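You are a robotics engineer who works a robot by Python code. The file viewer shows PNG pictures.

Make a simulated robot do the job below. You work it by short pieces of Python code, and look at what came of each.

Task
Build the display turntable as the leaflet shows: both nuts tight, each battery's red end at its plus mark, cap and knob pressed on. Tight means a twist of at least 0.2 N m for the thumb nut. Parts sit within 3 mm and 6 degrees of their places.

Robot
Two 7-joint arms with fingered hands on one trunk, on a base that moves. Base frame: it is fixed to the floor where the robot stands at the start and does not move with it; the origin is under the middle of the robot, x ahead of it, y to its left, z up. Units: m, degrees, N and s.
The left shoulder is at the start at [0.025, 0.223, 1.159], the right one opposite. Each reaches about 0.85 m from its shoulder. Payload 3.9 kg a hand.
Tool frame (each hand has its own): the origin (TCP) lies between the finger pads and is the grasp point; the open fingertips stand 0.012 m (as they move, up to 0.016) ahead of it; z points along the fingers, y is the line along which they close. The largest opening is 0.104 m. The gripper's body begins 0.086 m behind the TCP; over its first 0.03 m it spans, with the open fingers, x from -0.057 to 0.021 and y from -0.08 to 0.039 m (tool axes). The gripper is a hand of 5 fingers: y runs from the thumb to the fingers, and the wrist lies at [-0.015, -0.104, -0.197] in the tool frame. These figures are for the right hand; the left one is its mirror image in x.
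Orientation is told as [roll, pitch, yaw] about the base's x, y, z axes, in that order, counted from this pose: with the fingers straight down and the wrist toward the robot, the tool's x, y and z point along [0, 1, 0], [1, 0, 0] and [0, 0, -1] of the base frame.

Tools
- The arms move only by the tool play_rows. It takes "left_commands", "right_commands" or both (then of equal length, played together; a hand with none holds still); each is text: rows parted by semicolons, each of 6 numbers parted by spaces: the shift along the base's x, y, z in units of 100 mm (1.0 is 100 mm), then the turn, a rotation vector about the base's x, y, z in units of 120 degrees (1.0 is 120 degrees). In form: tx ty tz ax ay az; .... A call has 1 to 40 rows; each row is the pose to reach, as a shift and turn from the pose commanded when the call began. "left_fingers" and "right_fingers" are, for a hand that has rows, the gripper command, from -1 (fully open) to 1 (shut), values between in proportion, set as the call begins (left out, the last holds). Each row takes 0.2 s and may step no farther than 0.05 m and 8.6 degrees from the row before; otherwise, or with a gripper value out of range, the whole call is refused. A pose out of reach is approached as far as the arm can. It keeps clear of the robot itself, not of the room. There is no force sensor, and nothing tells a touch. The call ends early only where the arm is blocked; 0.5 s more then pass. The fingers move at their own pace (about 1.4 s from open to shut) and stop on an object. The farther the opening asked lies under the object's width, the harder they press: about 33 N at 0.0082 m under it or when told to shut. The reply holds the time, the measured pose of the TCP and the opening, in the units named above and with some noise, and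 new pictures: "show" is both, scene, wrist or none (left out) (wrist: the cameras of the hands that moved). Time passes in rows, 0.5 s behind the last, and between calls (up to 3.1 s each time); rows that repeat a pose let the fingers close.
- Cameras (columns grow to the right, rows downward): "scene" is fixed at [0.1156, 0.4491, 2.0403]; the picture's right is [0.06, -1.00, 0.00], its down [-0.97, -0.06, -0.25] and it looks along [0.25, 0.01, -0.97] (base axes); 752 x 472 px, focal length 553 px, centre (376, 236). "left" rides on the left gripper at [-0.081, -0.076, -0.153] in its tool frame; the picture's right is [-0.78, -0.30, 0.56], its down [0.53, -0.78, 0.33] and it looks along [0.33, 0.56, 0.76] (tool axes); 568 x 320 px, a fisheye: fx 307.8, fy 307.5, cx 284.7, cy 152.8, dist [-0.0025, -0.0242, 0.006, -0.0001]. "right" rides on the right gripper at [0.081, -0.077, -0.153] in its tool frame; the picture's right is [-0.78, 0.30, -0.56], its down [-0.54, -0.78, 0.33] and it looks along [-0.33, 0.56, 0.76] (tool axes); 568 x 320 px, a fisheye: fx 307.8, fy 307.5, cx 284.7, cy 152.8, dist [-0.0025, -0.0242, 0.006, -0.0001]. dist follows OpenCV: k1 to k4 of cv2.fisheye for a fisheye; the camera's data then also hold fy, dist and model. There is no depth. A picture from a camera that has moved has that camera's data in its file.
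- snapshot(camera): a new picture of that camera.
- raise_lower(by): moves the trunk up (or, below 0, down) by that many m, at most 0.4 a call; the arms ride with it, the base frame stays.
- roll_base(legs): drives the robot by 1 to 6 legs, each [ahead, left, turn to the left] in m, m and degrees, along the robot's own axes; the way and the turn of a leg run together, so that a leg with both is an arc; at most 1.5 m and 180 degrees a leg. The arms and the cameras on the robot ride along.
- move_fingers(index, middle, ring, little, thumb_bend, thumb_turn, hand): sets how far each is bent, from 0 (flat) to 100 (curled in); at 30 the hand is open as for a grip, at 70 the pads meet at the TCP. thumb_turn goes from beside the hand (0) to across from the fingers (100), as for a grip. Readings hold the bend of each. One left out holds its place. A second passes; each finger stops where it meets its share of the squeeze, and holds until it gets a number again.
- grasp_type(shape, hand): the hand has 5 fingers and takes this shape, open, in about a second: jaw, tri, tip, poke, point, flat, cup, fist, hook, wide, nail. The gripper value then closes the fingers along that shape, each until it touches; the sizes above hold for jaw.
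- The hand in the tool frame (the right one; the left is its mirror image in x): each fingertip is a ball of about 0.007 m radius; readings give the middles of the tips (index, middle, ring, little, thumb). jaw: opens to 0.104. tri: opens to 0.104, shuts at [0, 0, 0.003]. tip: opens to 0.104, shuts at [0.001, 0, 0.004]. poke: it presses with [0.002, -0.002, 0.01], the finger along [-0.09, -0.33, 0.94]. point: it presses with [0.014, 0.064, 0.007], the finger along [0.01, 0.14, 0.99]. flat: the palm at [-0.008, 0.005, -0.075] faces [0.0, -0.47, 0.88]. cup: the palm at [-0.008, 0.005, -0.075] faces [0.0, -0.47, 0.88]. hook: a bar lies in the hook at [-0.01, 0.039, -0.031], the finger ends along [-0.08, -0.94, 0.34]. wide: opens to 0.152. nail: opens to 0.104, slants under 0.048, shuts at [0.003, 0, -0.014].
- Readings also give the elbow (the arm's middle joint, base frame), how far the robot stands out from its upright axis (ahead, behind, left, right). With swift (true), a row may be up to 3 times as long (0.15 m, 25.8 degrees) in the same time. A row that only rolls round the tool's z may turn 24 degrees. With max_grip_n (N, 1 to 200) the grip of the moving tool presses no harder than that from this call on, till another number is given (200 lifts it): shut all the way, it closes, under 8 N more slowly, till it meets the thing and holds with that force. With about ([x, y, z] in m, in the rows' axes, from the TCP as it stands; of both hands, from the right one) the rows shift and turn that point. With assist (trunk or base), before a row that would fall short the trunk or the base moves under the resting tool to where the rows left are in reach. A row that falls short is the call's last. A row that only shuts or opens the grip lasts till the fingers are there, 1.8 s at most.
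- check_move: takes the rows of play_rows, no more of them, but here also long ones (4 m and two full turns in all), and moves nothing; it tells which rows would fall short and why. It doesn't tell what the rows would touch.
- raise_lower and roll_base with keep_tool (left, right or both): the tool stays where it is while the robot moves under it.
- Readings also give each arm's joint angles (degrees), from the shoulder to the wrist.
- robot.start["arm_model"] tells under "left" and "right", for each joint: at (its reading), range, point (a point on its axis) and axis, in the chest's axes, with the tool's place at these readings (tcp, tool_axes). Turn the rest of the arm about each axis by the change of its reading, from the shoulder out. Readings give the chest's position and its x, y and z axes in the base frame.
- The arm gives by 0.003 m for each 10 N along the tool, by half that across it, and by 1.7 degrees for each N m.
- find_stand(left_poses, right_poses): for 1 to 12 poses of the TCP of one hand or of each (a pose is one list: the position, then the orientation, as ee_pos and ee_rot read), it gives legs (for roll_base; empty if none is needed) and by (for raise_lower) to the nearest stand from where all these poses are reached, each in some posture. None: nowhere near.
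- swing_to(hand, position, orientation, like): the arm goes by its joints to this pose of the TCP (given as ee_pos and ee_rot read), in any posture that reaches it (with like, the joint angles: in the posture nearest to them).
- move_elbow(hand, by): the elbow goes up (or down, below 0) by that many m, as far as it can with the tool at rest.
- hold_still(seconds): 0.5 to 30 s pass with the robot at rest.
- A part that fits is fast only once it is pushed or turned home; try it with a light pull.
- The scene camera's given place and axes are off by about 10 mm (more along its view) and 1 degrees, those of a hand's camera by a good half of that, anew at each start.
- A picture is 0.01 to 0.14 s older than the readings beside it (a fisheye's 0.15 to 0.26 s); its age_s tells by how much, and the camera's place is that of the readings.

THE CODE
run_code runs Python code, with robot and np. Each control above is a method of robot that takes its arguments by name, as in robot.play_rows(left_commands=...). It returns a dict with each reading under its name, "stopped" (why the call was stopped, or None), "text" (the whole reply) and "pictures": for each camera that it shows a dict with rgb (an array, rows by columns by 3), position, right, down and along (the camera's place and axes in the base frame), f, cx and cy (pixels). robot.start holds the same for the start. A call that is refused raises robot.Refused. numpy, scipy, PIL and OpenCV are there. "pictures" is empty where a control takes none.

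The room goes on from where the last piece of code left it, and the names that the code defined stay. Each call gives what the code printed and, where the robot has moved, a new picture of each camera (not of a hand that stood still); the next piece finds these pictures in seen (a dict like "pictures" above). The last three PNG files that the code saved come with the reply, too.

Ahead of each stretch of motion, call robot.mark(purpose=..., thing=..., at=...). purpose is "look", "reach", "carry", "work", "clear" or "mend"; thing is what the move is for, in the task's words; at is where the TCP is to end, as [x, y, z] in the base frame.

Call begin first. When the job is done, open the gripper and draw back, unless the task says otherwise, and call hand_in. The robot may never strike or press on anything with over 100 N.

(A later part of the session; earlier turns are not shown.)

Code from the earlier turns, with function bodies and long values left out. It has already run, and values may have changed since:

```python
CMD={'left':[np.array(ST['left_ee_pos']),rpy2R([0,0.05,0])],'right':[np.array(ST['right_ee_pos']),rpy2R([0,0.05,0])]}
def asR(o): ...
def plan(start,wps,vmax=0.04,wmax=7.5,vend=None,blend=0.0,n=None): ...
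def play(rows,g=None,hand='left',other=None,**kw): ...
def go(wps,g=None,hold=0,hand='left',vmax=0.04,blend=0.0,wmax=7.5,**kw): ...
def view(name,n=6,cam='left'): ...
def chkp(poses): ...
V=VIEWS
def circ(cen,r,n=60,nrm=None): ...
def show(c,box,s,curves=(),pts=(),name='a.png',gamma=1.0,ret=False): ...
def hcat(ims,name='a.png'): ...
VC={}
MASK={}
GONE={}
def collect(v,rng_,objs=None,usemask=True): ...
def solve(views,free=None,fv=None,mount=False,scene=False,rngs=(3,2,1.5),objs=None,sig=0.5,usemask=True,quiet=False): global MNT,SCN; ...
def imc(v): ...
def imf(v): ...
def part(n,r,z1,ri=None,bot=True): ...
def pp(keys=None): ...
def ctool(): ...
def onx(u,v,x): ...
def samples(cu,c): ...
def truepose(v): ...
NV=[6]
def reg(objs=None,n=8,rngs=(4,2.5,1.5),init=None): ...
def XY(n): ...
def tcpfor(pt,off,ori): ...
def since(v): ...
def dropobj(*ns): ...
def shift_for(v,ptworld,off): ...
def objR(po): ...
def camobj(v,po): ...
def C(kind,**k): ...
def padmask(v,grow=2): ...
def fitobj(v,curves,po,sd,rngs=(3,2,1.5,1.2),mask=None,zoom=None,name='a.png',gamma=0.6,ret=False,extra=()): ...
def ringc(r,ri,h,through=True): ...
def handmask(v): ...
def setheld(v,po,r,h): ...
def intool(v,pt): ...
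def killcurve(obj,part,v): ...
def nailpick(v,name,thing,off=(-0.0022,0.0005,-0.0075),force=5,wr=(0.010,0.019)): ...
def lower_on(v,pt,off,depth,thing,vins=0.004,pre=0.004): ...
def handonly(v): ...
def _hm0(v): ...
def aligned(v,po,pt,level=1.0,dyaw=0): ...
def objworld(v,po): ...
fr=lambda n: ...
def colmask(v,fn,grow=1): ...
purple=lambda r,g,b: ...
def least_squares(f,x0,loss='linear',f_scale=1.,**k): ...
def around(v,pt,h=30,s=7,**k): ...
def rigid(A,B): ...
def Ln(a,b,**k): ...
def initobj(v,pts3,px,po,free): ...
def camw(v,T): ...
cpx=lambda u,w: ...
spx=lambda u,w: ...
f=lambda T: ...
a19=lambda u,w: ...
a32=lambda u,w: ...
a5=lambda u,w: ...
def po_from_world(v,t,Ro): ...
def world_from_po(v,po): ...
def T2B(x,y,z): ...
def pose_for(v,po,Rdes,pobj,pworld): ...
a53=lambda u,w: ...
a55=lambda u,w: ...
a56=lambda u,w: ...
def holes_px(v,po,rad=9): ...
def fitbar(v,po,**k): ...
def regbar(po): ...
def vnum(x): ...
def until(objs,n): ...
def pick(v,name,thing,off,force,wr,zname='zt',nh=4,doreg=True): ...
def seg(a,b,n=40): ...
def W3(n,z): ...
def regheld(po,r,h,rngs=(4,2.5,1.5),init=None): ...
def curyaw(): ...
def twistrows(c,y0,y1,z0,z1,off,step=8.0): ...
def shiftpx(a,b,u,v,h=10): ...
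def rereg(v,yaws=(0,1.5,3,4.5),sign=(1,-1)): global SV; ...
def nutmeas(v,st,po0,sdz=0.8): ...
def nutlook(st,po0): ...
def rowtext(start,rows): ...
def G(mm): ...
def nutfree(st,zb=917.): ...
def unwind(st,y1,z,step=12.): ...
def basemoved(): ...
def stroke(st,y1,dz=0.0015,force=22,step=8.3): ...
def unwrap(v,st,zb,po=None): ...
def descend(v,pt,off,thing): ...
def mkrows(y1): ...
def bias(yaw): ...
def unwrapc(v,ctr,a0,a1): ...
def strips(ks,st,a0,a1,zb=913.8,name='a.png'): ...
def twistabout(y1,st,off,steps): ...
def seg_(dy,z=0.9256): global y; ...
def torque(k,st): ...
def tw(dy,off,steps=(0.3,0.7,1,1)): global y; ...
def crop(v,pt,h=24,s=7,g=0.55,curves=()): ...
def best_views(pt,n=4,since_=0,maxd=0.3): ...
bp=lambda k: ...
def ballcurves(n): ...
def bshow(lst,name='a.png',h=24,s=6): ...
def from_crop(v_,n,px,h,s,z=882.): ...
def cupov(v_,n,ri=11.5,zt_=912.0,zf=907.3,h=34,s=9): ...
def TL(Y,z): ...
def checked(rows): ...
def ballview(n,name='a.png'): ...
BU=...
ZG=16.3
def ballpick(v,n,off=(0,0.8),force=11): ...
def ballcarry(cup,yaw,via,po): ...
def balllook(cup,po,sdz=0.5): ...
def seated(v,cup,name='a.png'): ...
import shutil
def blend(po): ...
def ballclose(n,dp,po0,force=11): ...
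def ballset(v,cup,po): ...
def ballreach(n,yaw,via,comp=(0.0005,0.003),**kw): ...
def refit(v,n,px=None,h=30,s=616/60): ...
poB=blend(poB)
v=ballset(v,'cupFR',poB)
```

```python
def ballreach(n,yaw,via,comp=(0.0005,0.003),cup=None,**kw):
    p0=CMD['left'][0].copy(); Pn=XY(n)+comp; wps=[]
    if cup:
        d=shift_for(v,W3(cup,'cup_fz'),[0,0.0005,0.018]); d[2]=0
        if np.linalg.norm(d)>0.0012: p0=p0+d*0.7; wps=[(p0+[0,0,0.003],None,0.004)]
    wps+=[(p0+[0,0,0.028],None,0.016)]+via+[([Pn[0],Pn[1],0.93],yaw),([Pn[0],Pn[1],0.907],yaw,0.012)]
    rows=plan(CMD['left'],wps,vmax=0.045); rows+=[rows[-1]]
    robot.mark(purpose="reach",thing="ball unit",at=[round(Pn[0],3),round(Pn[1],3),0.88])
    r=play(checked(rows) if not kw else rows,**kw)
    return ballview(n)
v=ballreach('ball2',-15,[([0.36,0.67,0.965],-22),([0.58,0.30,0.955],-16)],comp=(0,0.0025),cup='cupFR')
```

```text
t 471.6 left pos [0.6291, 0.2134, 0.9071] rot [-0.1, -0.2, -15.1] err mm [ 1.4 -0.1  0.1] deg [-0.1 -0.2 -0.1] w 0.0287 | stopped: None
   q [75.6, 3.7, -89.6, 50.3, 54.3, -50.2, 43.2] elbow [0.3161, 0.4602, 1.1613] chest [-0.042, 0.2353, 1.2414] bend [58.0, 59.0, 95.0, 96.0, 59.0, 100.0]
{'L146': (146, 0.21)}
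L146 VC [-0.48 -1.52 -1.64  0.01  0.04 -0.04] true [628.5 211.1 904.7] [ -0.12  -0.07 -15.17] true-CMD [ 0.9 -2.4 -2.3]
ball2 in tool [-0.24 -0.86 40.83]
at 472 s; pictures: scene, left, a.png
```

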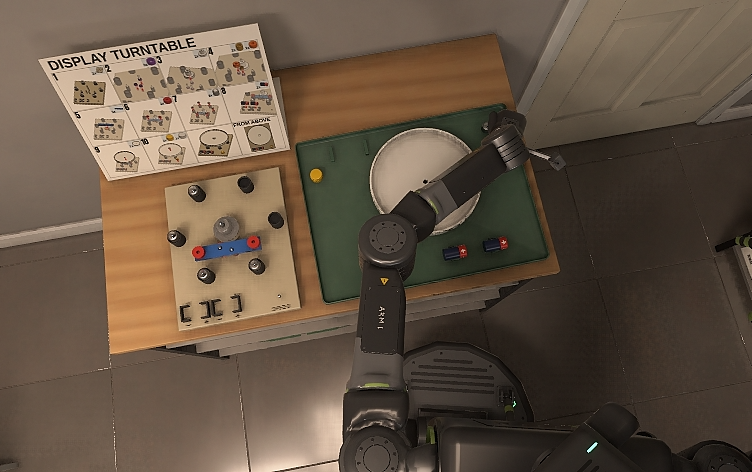

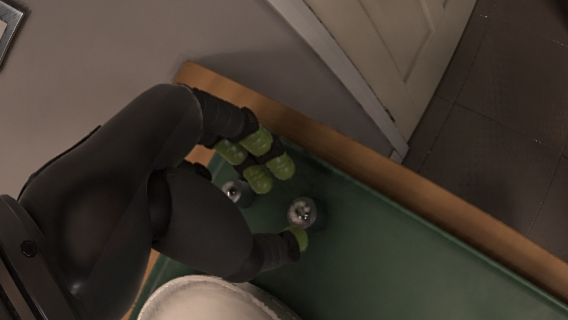

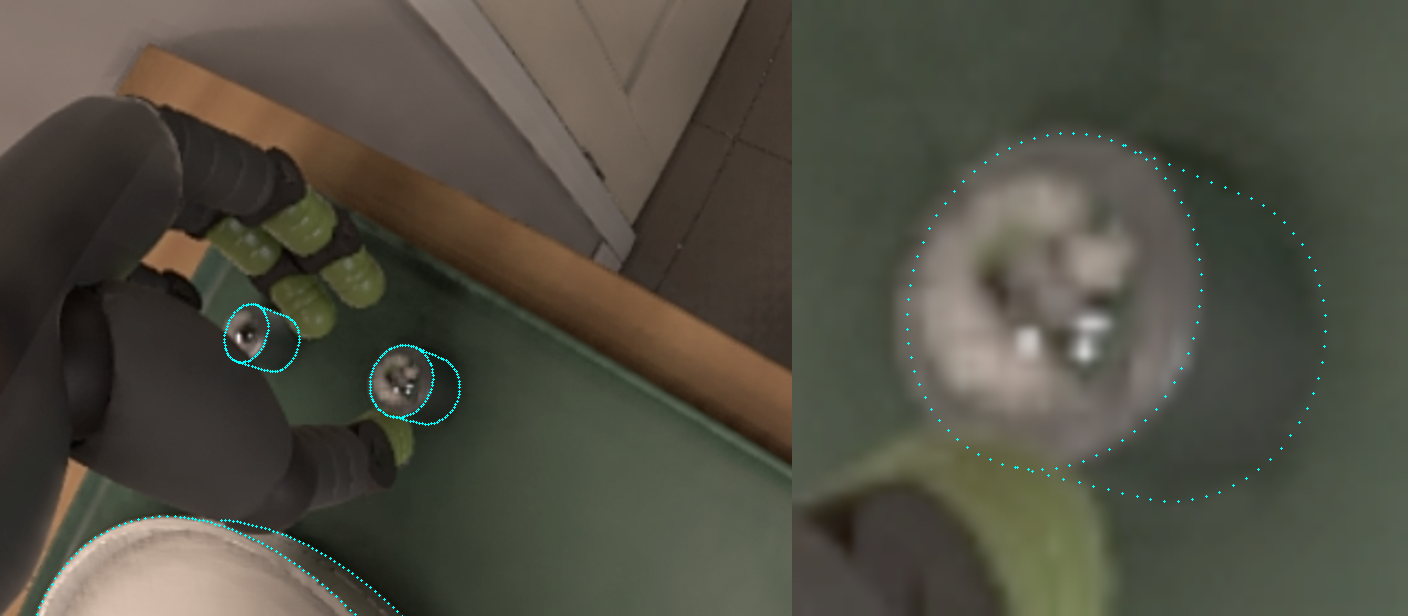

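```python
def ballpick(v,n,off=(0,0.6),force=11,extra=0.0):
    pt=W3(n,'zt'); d=shift_for(v,pt,np.array([*off,ZG])/1000); print('shift',d); d[:2]*=0.85; d[2]-=extra
    p0=CMD['left'][0].copy()
    r=go([(p0+[d[0],d[1],d[2]*0.3],None,0.01),(p0+d,None,0.008)])
    v=reg(init=VC[v]); e=intool(v,pt); print('in tool',e.round(2))
    around(v,pt,40,8).save('c.png')
    assert abs(e[0])<3.2 and abs(e[1])<3.2 and ZG-3<e[2]<ZG+3.5
    dp=shift_for(v,pt,np.array([*off,ZG+0.4])/1000)*1000*0.8; dp[np.abs(dp)<0.6]=0
    return ballclose(n,dp,[0,0.5,ZG,0,0],force)
refit(v,'ball2')
v,poB=ballpick(v,'ball2',extra=0.001)
v,poB=ballcarry('cupBR',-5,[([0.60,0.31,0.945],-14),([0.52,0.70,0.958],-7)],poB)
poB=blend(poB)
```

```text
{'L146': (144, 0.18)}
[0.6277 0.2111] [-0.4 -1.3 -1.8  0.   0.  -0. ] [-0.288  -0.9736 40.6307]
shift [-0.0016  0.0001 -0.0243]
t 473.1 left pos [0.6271, 0.2135, 0.8825] rot [-0.1, -0.1, -15.2] err mm [ 0.8 -0.   0.8] deg [-0.1 -0.1 -0.2] w 0.0287 | stopped: None
   q [73.2, 2.8, -89.9, 48.0, 52.8, -47.7, 43.1] elbow [0.3095, 0.4568, 1.1477] chest [-0.042, 0.2352, 1.2414] bend [58.0, 59.0, 95.0, 96.0, 59.0, 100.0]
{'L147': (106, 0.28)}
L147 VC [ 0.77  0.23 -1.06 -0.09 -0.    0.08] true [625.7 212.7 880.3] [ -0.16  -0.05 -15.18] true-CMD [-0.6 -0.8 -1.4]
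in tool [-0.96  2.29 16.37]
t 474.1 left pos [0.6275, 0.2117, 0.8827] rot [-0.1, -0.2, -15.1] err mm [ 0.1 -0.7  1. ] deg [-0.1 -0.2 -0.1] w 0.0136 | stopped: None
   q [73.3, 2.4, -89.8, 47.1, 53.1, -47.6, 42.6] elbow [0.311, 0.4548, 1.1464] chest [-0.042, 0.2352, 1.2414] bend [64.0, 65.0, 96.0, 97.0, 63.0, 100.0]
[[-0.0087, 0.0124, 0.0052], [0.0092, 0.014, 0.0033], [0.0249, -0.0069, -0.0557], [0.0363, -0.0081, -0.0621], [-0.0008, -0.017, 0.0035]]
fit [-0.17 -0.8  16.2  -1.35  1.13] sd [0.31 0.31 0.52 0.55 0.49] n 59 med 0.17
finger centre 0.2 0.0 -> po [ 0.2  -0.45 16.99  0.    0.  ]
t 478.9 left pos [0.5084, 0.7813, 0.9399] rot [-0.2, 0.1, -4.8] err mm [-0.6 -1.2  2.6] deg [-0.2  0.1  0.2] w 0.0115 | stopped: None
   q [72.3, 71.6, -84.3, 68.1, 97.1, -41.0, -12.9] elbow [0.1092, 0.7664, 1.2055] chest [-0.0438, 0.2386, 1.2389] bend [65.0, 66.0, 100.0, 100.0, 65.0, 100.0]
[[-0.0087, 0.0124, 0.0052], [0.0101, 0.0126, 0.0035], [0.0249, -0.0043, -0.0648], [0.0358, -0.0051, -0.0706], [0.001, -0.0158, 0.0032]]
fit [ 0.34  1.16 17.18  2.01  0.57] sd [0.2  0.22 0.42 0.38 0.38] n 77 med 0.32
{'L149': (352, 0.22)}
L149 true-CMD [-0.6  0.2  1.2] unit - cup [ 1.33  0.8  14.27] tilt [ 2.2 -0.7]
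finger centre 0.7 0.5 -> po [ 0.26  1.08 17.01  0.    0.  ]
at 479 s; pictures: scene, left, c.png, b.png, a.png
```

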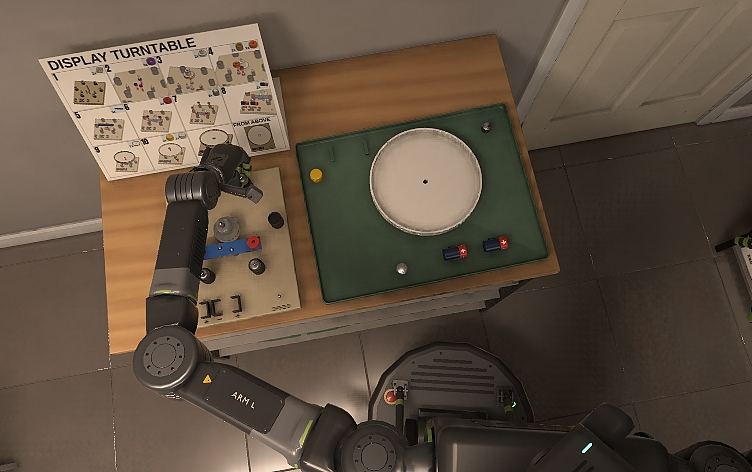

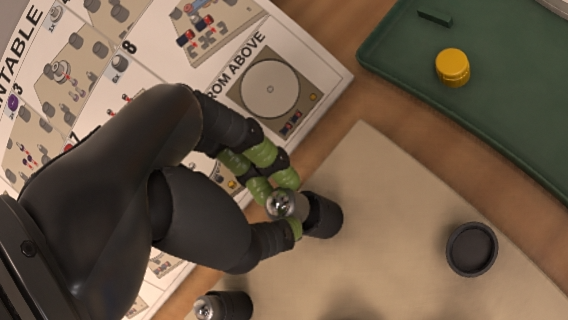

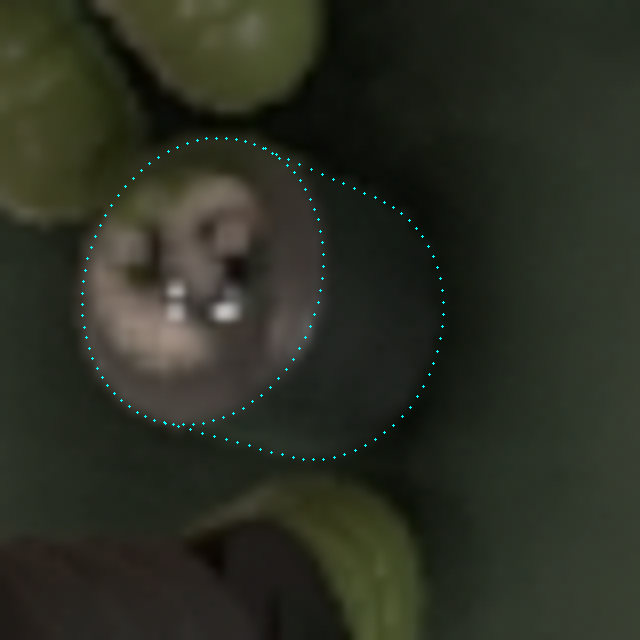

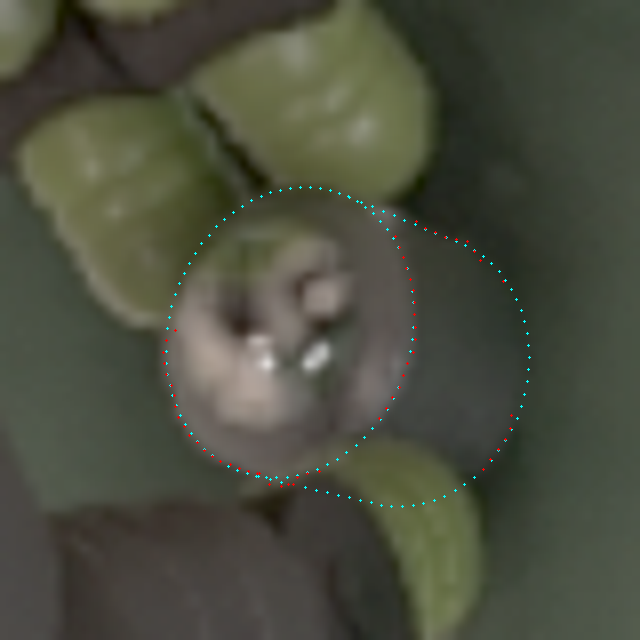

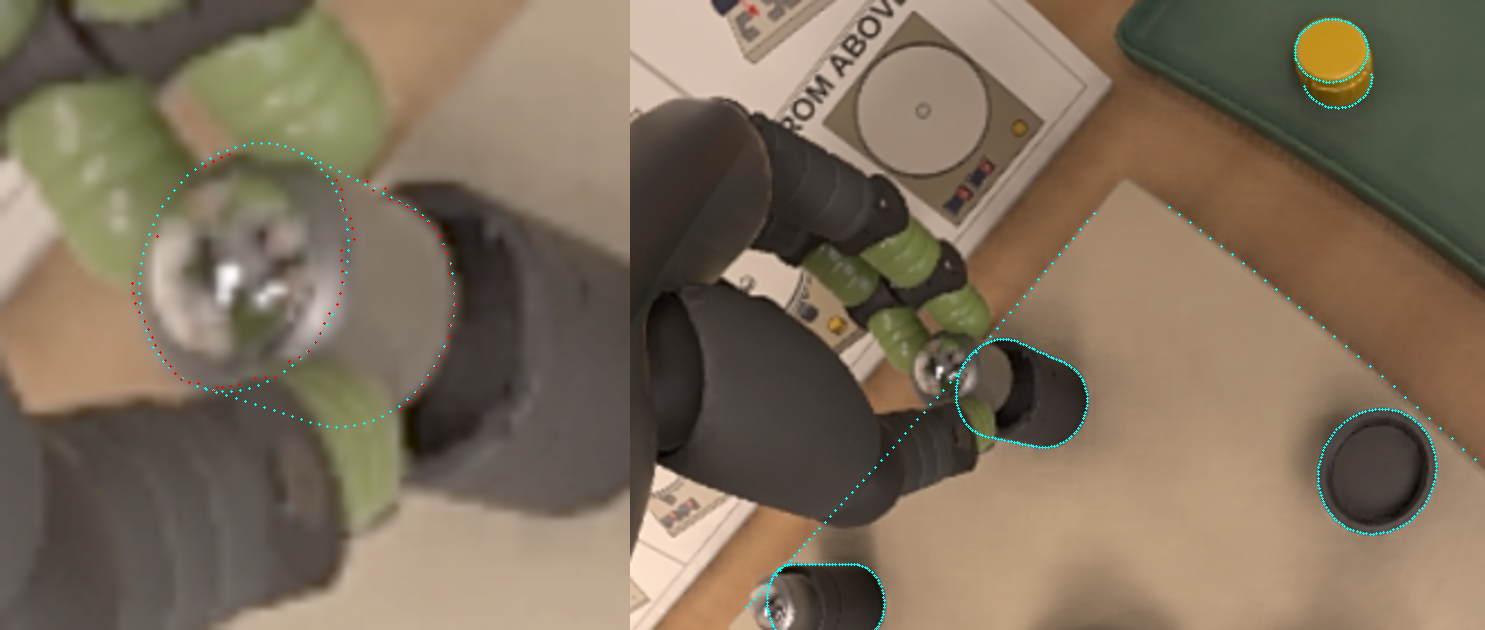

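```python
v=ballset(v,'cupBR',poB)
P1=XY('ball1')
print(chkp([([0.55,0.6,0.96],-8),([*P1,0.905],-8),([*P1,0.879],-8)]))
for tilt in (-5,-8):
    print(tilt,chkp([([0.55,0.6,0.96],-8),([*P1,0.905],[0,tilt,-8]),([*P1,0.879],[0,tilt,-8])])[:120])
print(robot.find_stand(left_poses=[[*P1,0.878,0,0,-8],[*XY('cupR'),0.925,0,0,-10],[0.23,0.86,0.90,0,0,14]]))
```

```text
shift [ -1.2  -0.7 -13.2]
t 480.2 left pos [0.5081, 0.7814, 0.9266] rot [-0.1, -0.1, -4.8] err mm [ 0.2 -0.4  2.6] deg [-0.1 -0.1  0.2] w 0.0091 | stopped: None
   q [70.6, 71.0, -84.3, 67.2, 97.9, -39.2, -13.8] elbow [0.1156, 0.7668, 1.2039] chest [-0.0439, 0.2386, 1.2389] bend [67.0, 66.0, 100.0, 100.0, 66.0, 100.0]
[[-0.0092, 0.01, 0.0042], [0.0086, 0.0128, 0.0043], [0.0249, -0.0043, -0.0648], [0.0358, -0.0051, -0.0706], [0.0013, -0.0125, 0.0026]]
{'L150': (304, 0.37)}
L150 VC [ 0.62  1.47 -1.45 -0.28 -0.14 -0.47] true [508.  783.5 924.2] [-0.6  -0.07 -5.31] true-CMD [0.  1.6 0.1]
cup floor in tool [-1.14  0.34 17.18] unit [ 0.26  1.08 17.01]
fit [-0.51  1.27 17.08 -0.19 -0.07] sd [0.36 0.34 0.46 0.96 0.95] n 23 med 0.23
t 481.8 left pos [0.5074, 0.7809, 0.9252] rot [-0.2, 0.1, -4.7] err mm [-0.5 -0.9  1.2] deg [-0.2  0.1  0.3] w 0.0298 | stopped: None
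   q [70.4, 71.0, -84.3, 67.2, 97.8, -39.1, -13.7] elbow [0.1156, 0.7668, 1.2039] chest [-0.0438, 0.2385, 1.2389] bend [58.0, 58.0, 95.0, 96.0, 58.0, 100.0]
{'L151': (304, 0.39)}
L151 VC [ 0.85  1.1  -0.41 -0.33 -0.16 -0.45] true [507.7 782.4 923.1] [-0.55  0.03 -5.33] true-CMD [-0.2  0.6 -1. ]
fit [-0.55  0.09 16.98  1.78 -2.38] sd [0.38 0.39 0.56 0.56 0.61] n 83 med 0.32
unit - cup [-0.48 -0.43 -0.91] tilt [2.1 2.7]
left hand would fall short: row 3 (row 3: the arm is stretched; short by 0.024 m and 0.0 degrees; the last pose is in reach with the trunk moved by -0.15 m; with assist the robot looks for a place from which the rows are in reach)
-5 every row is in reach
-8 every row is in reach
{'stopped': None, 'text': 'legs: [[0.075, -0.075, 0.0]]\nby: -0.1', 'legs': [[0.075, -0.075, 0.0]], 'by': -0.1, 'pictures': {}}
at 482 s; pictures: scene, left, a.png
```

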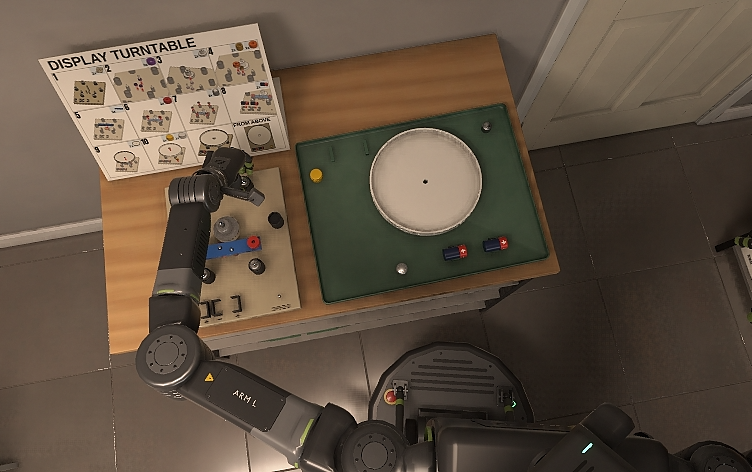

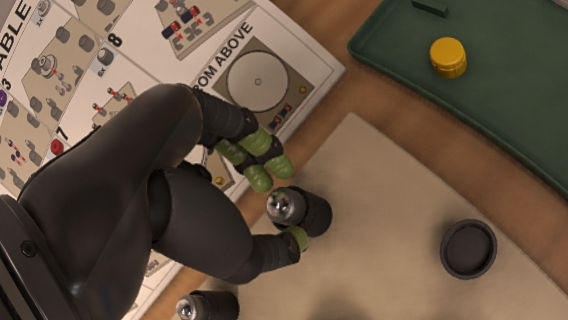

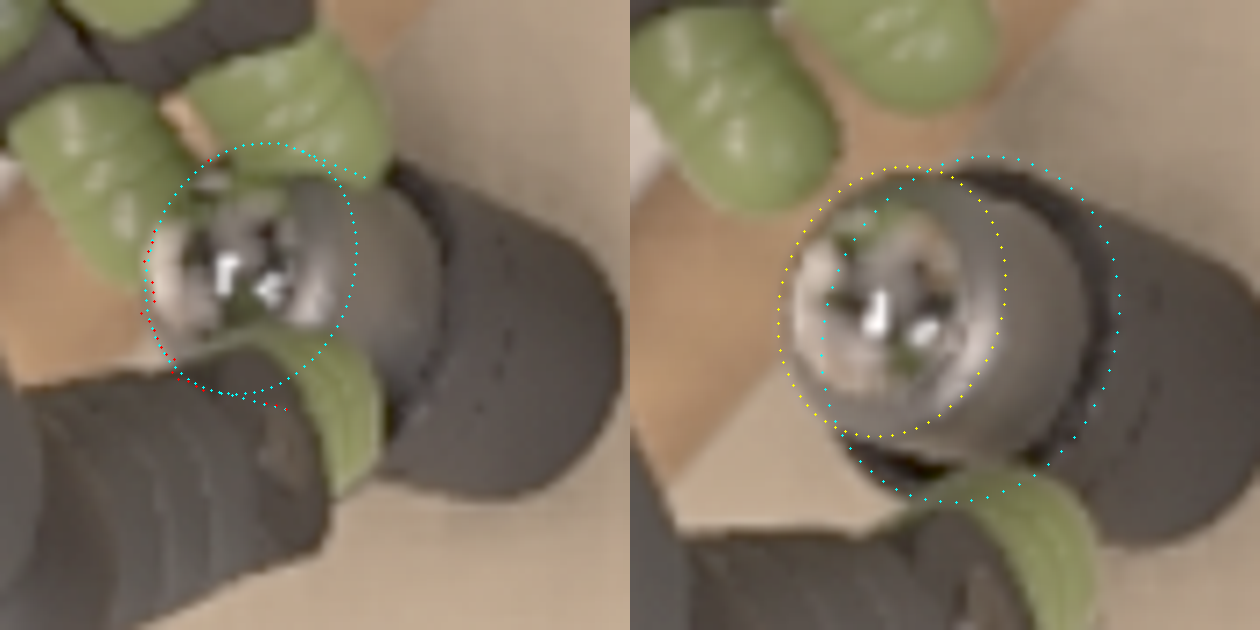

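```python
for tilt in (-3,-4,-5):
    print(tilt,chkp([([0.55,0.6,0.96],-5),([*(P1+[0.002,0]),0.905],[0,tilt,-5]),([*(P1+[0.004,0]),0.876],[0,tilt,-5])])[:120])
O1=[0,-5,-5]
v=ballreach('ball1',O1,[([0.53,0.70,0.96],-5),([0.65,0.33,0.955],[0,-4,-5])],comp=(0,0.002))
```

```text
-3 left hand would fall short: row 3 (row 3: joint 4 at its end (1 is at the shoulder); short by 0.009 m and 0.0 degrees; t
-4 every row is in reach
-5 every row is in reach
t 486.6 left pos [0.6862, 0.251, 0.9067] rot [0.0, -4.9, -5.0] err mm [-0.2  0.8 -0.3] deg [ 0.   0.1 -0. ] w 0.0298 | stopped: None
   q [75.7, -1.6, -89.1, 32.7, 52.2, -44.2, 44.7] elbow [0.3125, 0.4348, 1.1603] chest [-0.0416, 0.2363, 1.243] bend [58.0, 58.0, 95.0, 96.0, 58.0, 100.0]
{'L152': (120, 0.21)}
L152 VC [ 0.1  -1.74 -1.25  0.01  0.02 -0.07] true [686.5 249.3 904.4] [ 0.02 -4.73 -5.27] true-CMD [ 0.  -0.8 -2.6]
ball1 in tool [-1.18 -3.25 40.35]
at 487 s; pictures: scene, left, a.png
```

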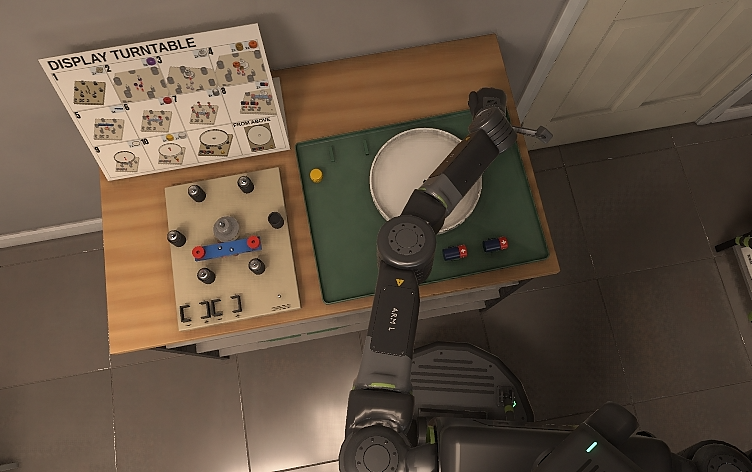

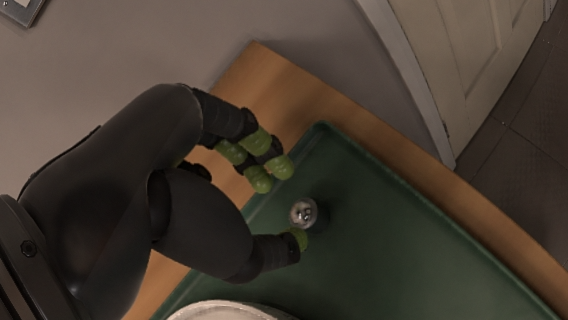

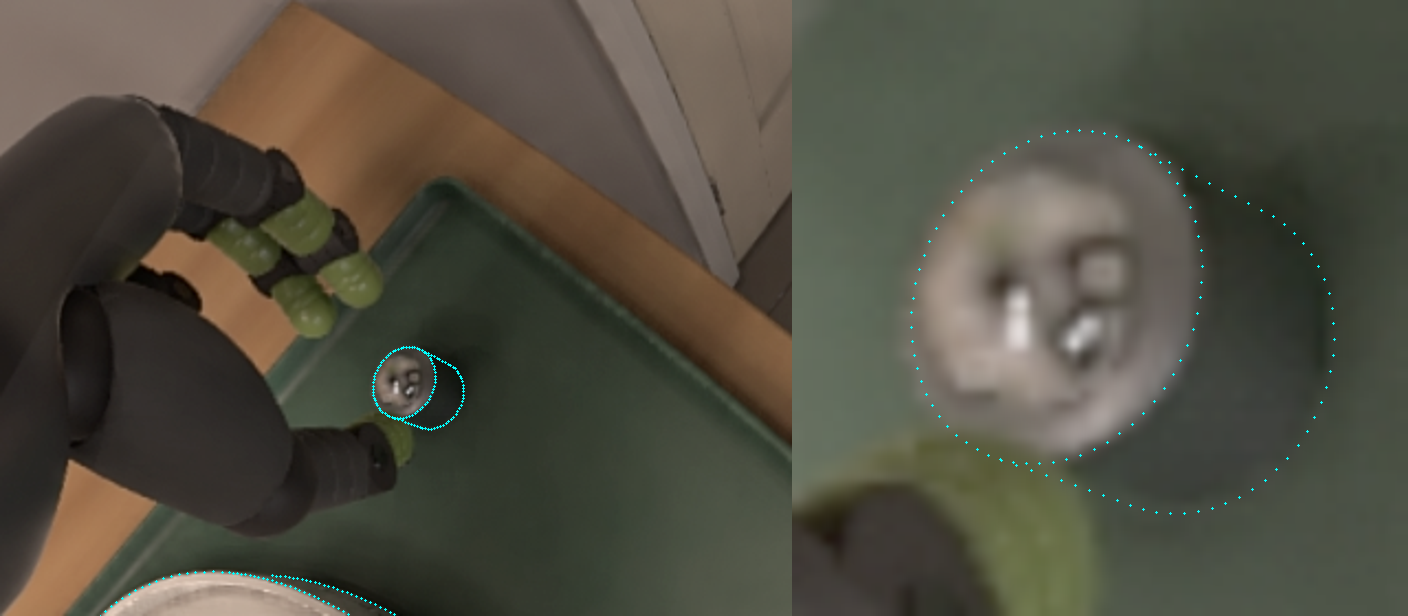

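```python
pt=W3('ball1','zt'); offt=np.array([0,-0.5,16.0])
d=shift_for(v,pt,offt/1000); print(d); d[:2]*=0.85; d[2]-=0.0007
p0=CMD['left'][0].copy()
rows=plan(CMD['left'],[(p0+[d[0],d[1],d[2]*0.3],None,0.01),(p0+d,None,0.008)])
r=play(checked(rows))
v=reg(init=VC[v]); e=intool(v,pt); print('in tool',e.round(2)); around(v,pt,40,8).save('c.png')
assert abs(e[0])<3.2 and abs(e[1]+0.5)<3.2 and 13<e[2]<19.5
dp=shift_for(v,pt,(offt+[0,0,0.4])/1000)*1000*0.8; dp[np.abs(dp)<0.6]=0; print(dp)
tl=po_from_world(v,pt*1000,np.eye(3)); print(tl)
p1=CMD['left'][0]+dp/1000
r=play([(p1,CMD['left'][1])]*3,g=1,max_grip_n=11); print(r['left_fingertips']); GONE['ball1']=len(V)
v='L%d'%NV[0]; NV[0]+=1; view(v,8); VC[v]=np.zeros(6)
poB,im=fitobj(v,BU,[0,-0.5,16,tl[3],tl[4]],[1.5,1.5,0.7,1.5,1.5],mask=handonly(v),zoom=((245,165,325,245),8),ret=True,gamma=0.55); im.save('b.png')
```

```text
[-0.0008 -0.0011 -0.0245]
t 488.0 left pos [0.6879, 0.2464, 0.8827] rot [-0.1, -4.8, -5.1] err mm [ 2.2 -2.8  0.9] deg [-0.1  0.2 -0.1] w 0.0298 | stopped: None
   q [73.3, -5.8, -88.2, 24.2, 52.9, -40.3, 41.0] elbow [0.3061, 0.4096, 1.1445] chest [-0.0416, 0.2359, 1.243] bend [58.0, 58.0, 95.0, 96.0, 58.0, 100.0]
{'L153': (109, 0.2)}
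L153 VC [ 1.4  -1.12 -0.52  0.06  0.04 -0.1 ] true [687.3 246.2 881.1] [-0.   -4.59 -5.18] true-CMD [ 1.6 -3.  -0.7]
in tool [ 1.88 -2.45 17.02]
[-1.3708  1.6371 -0.6177]
[  1.8833  -2.4471  17.0181   4.5916   0.0045 -84.8181]
t 489.1 left pos [0.6851, 0.2475, 0.8817] rot [-0.1, -4.8, -5.1] err mm [ 0.8 -3.4  0.5] deg [-0.1  0.2 -0.1] w 0.0146 | stopped: None
   q [73.2, -4.4, -88.7, 27.0, 52.0, -40.9, 42.8] elbow [0.3066, 0.4176, 1.1475] chest [-0.0415, 0.236, 1.2429] bend [66.0, 65.0, 96.0, 97.0, 62.0, 100.0]
[[-0.0086, 0.0108, 0.0043], [0.0089, 0.0134, 0.0046], [0.0249, -0.0068, -0.0581], [0.036, -0.0083, -0.0633], [0.0001, -0.0174, 0.0031]]
fit [-0.82 -0.05 16.14  5.92 -0.34] sd [0.43 0.37 0.63 0.85 0.79] n 42 med 0.41
at 489 s; pictures: scene, left, c.png, b.png
```

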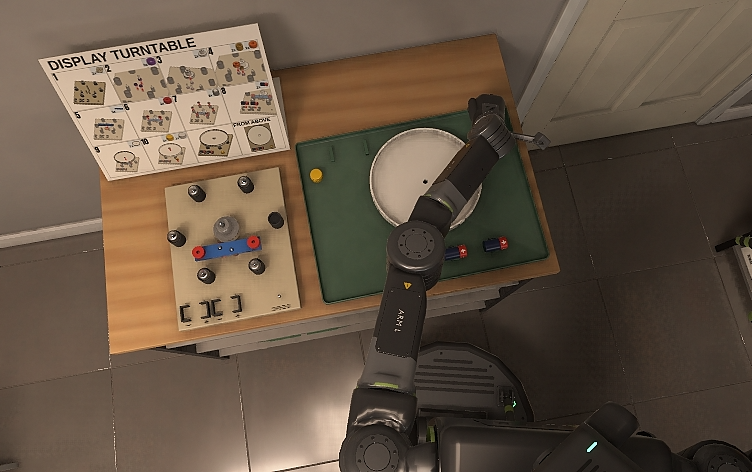

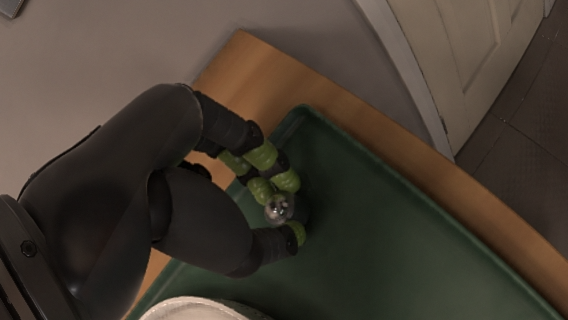

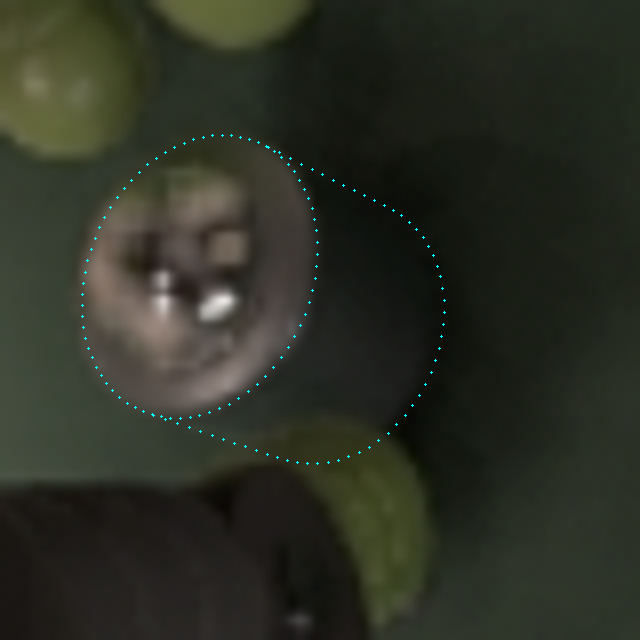

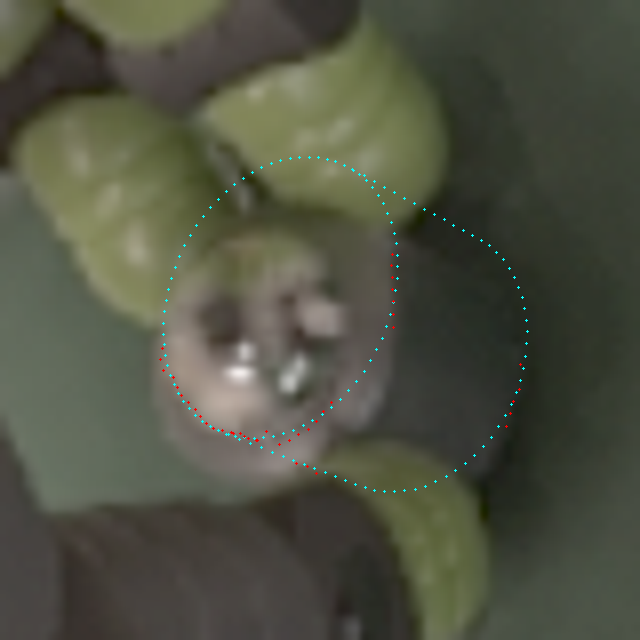

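```python
poB=np.array([0,-1.8,16.2,4,0.]); O2=[0,-4,-8]
p0=CMD['left'][0].copy()
pe=np.array([*XY('cupR'),(913.3+7)/1000])-asR(O2)@poB[:3]/1000-np.array([-0.0004,-0.0006,0])
wps=[(p0+[0,0,0.032],None,0.02),([0.64,0.33,0.945],O1),([0.46,0.65,0.958],O2),(pe+[0,0,0.022],O2),(pe,O2,0.011)]
rows=plan(CMD['left'],wps,vmax=0.045); rows+=[rows[-1]]
robot.mark(purpose="carry",thing="ball unit",at=[*XY('cupR').round(3).tolist(),0.925])
r=play(checked(rows)); print(r['left_fingertips'])
v='L%d'%NV[0]; NV[0]+=1; view(v,8); VC[v]=np.zeros(6)
ims=[]
for t0 in (4,0):
    po2,im=fitobj(v,BU,[0,-1.2,16.2,t0,0],[1.5,1.5,0.5,4,2],mask=handonly(v),zoom=((245,165,335,255),7),ret=True,gamma=0.55,rngs=(3,2,1.5,1.2)); ims.append(im)
hcat(ims)
setheld(v,po2,10.9,24); MASK[v]=handmask(v)|handonly(v); solve([v],free=[],rngs=(4,2.5,1.5)); w=objworld(v,po2); print((w[0]-W3('cupR','cup_fz')*1000).round(2),w[1])
```

```text
t 493.7 left pos [0.4308, 0.7044, 0.9363] rot [0.0, -4.2, -7.7] err mm [-0.7 -2.7 -0.3] deg [-0.  -0.2  0.3] w 0.0123 | stopped: None
   q [73.7, 86.2, -93.1, 99.9, 76.4, -30.1, 12.9] elbow [0.039, 0.7855, 1.228] chest [-0.0448, 0.2387, 1.2392] bend [66.0, 66.0, 100.0, 100.0, 63.0, 100.0]
[[-0.0086, 0.0108, 0.0043], [0.0074, 0.0131, 0.0032], [0.0251, -0.0039, -0.0659], [0.0369, -0.0046, -0.0709], [0.0001, -0.0174, 0.0031]]
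fit [ 1.16 -0.79 16.18  5.27 -0.06] sd [0.19 0.24 0.4  0.47 0.45] n 75 med 0.23
fit [ 1.16 -0.77 16.19  5.19 -0.07] sd [0.19 0.24 0.4  0.47 0.45] n 75 med 0.23
{'L155': (386, 0.19)}
[ 0.48  0.57 12.79] [ 1.1393 -0.1241]
at 494 s; pictures: scene, left, a.png
```

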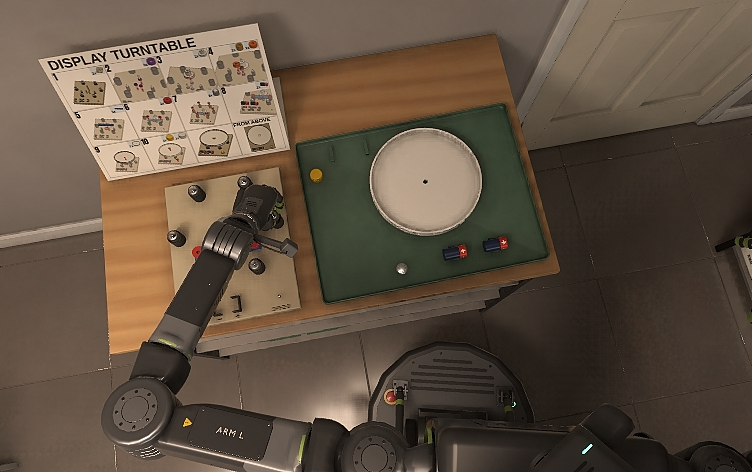

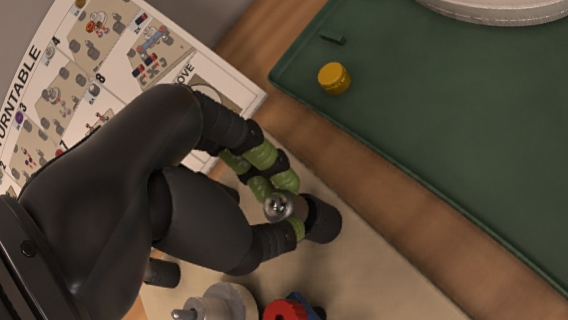

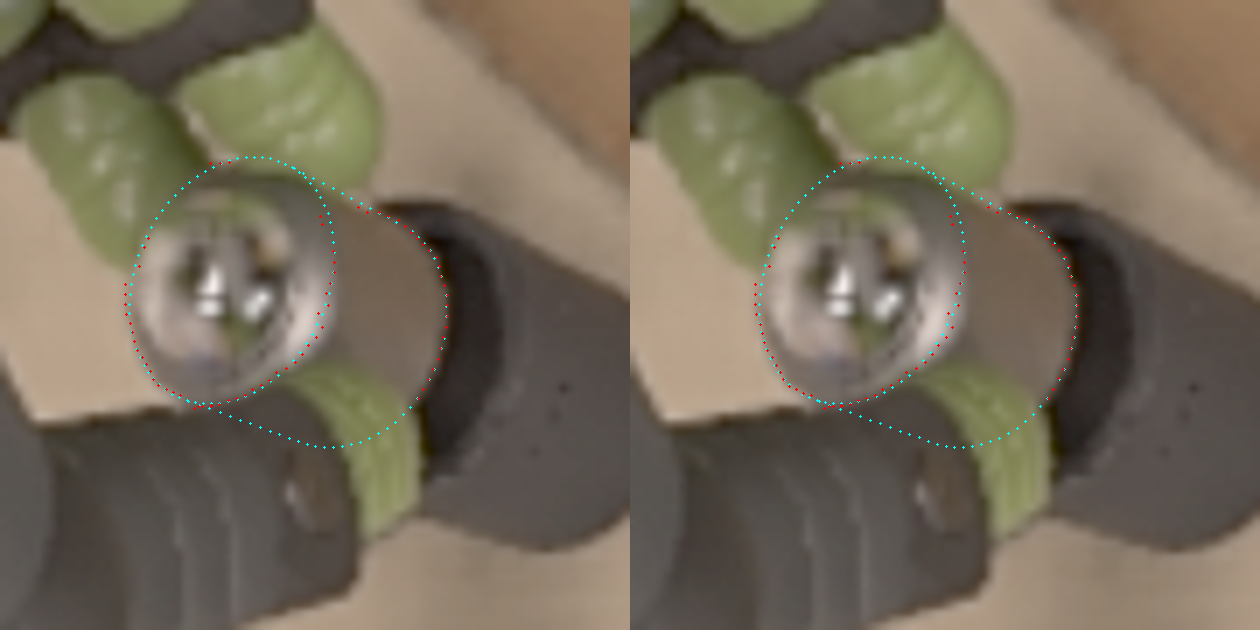

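```python
poB=np.array([0.8,-1.15,15.6,3.5,0])
d=shift_for(v,W3('cupR','cup_fz')+[0,0,0.0026],poB[:3]/1000); print((d*1000).round(1))
p0=CMD['left'][0].copy()
r=go([(p0+[d[0],d[1],d[2]*0.3],None,0.004),(p0+d,None,0.004)],hold=1); print(r['left_fingertips'])
v=regheld(poB,10.9,24,init=VC[v]); w=objworld(v,poB)[0]-W3('cupR','cup_fz')*1000; print('unit - cup',w.round(2))
im=show(V[v],(245,165,335,255),7,gamma=0.55,ret=True); im.save('a.png')
assert np.hypot(w[0],w[1])<1.6 and w[2]<4.4
robot.mark(purpose="clear",thing="ball unit",at=(CMD['left'][0]+[0,0,0.03]).round(3).tolist())
r=play([tuple(CMD['left'])]*2,g=G(30))
v=regheld(poB,12,25,init=VC[v]); hcat([im,crop(v,W3('cupR',915),42,7.5,0.55,[(circ(W3('cupR',907+17.3),0.0109),(255,255,0)),(circ(W3('cupR','cup_z'),0.0146),(0,255,255))])])
```

```text
[ -0.   -0.3 -10.8]
t 495.3 left pos [0.4294, 0.7052, 0.9273] rot [0.0, -4.2, -7.7] err mm [-2.1 -1.7  1.5] deg [-0.  -0.2  0.3] w 0.0104 | stopped: None
   q [72.7, 85.8, -93.7, 99.4, 75.6, -28.6, 13.4] elbow [0.0373, 0.787, 1.2258] chest [-0.0451, 0.2388, 1.2392] bend [68.0, 66.0, 100.0, 100.0, 64.0, 100.0]
[[-0.0087, 0.0092, 0.0043], [0.0091, 0.0121, 0.0042], [0.0259, -0.0039, -0.0651], [0.036, -0.0051, -0.0709], [-0.0009, -0.0137, 0.0035]]
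{'L156': (309, 0.19)}
L156 VC [-0.74  0.31 -0.96 -0.03  0.12  0.1 ] true [430.3 705.4 926.3] [ 0.01 -3.98 -7.69] true-CMD [-1.2 -1.5  0.4]
unit - cup [-0.09 -0.43  3.62]
t 496.9 left pos [0.4315, 0.7049, 0.9269] rot [0.0, -4.2, -7.7] err mm [ 0.  -2.   1.1] deg [-0.  -0.2  0.3] w 0.0296 | stopped: None
   q [72.6, 85.6, -93.7, 99.3, 75.3, -28.6, 13.7] elbow [0.037, 0.7886, 1.2257] chest [-0.0449, 0.2387, 1.2393] bend [58.0, 58.0, 95.0, 96.0, 58.0, 100.0]
{'L157': (284, 0.2)}
L157 VC [2.   0.34 0.19 0.02 0.06 0.04] true [431.3 704.6 925.6] [ 0.02 -4.03 -7.69] true-CMD [-0.1 -2.2 -0.2]
at 497 s; pictures: scene, left, a.png
```

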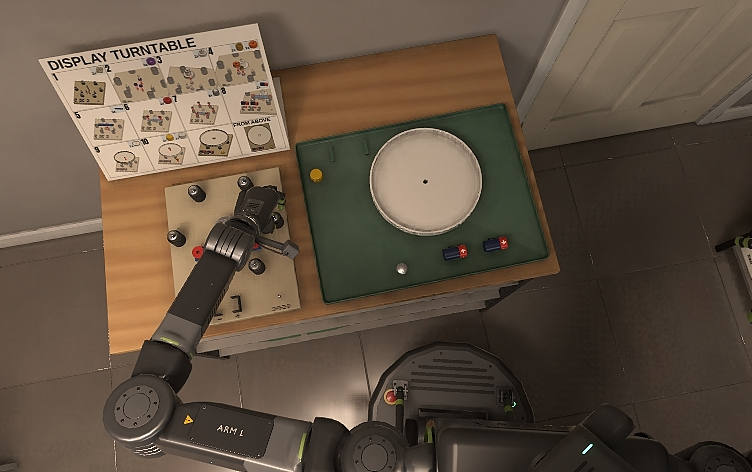

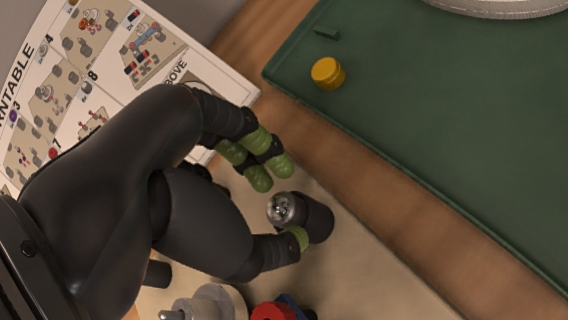

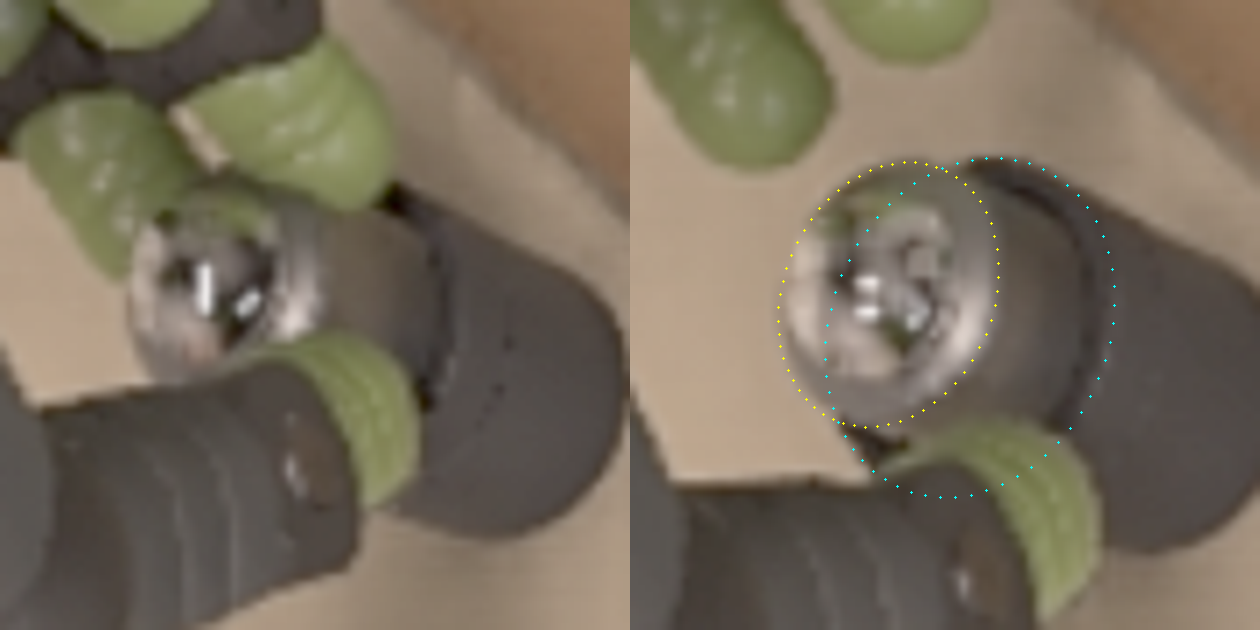

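```python
AB=np.radians(14.1); Ub=np.array([np.cos(AB),np.sin(AB),0]); Wb=np.array([-np.sin(AB),np.cos(AB),0]); O_b=np.array([0.234,0.8255,0])
def BD(u,w,z): return O_b+Ub*u/1000+Wb*w/1000+np.array([0,0,z/1000])
def toBD(p): d=(np.asarray(p)-O_b)*1000; return np.array([d@Ub,d@Wb,d[2]])
print(best_views(BD(0,0,890),maxd=0.26))
a=show(V['L133'],(330,110,480,320),4,gamma=0.5,ret=True); b=show(V['L72'],(350,15,540,200),840/185,gamma=0.5,ret=True); hcat([a,b],'a.png')
a=show(V['L108'],(400,25,568,125),4.5,gamma=0.5,ret=True); b=show(V['L87'],(390,30,560,270),450/240,gamma=0.5,ret=True); hcat([a,b],'b.png')
```

```text
[(0.178, 'L84', 5), (0.183, 'L85', 3), (0.186, 'L133', 13), (0.187, 'L132', 13), (0.19, 'L86', 19), (0.194, 'L87', 21), (0.197, 'L131', 13), (0.203, 'L105', 27), (0.203, 'L107', 26), (0.21, 'L71', 29), (0.21, 'L74', 29), (0.21, 'L78', 30), (0.21, 'L82', 30), (0.211, 'L72', 29), (0.212, 'L76', 30), (0.212, 'L80', 31), (0.218, 'L108', 34), (0.245, 'L94', 42), (0.247, 'L100', 43), (0.248, 'L96', 43), (0.248, 'L98', 43)]
at 497 s; pictures: a.png, b.png
```

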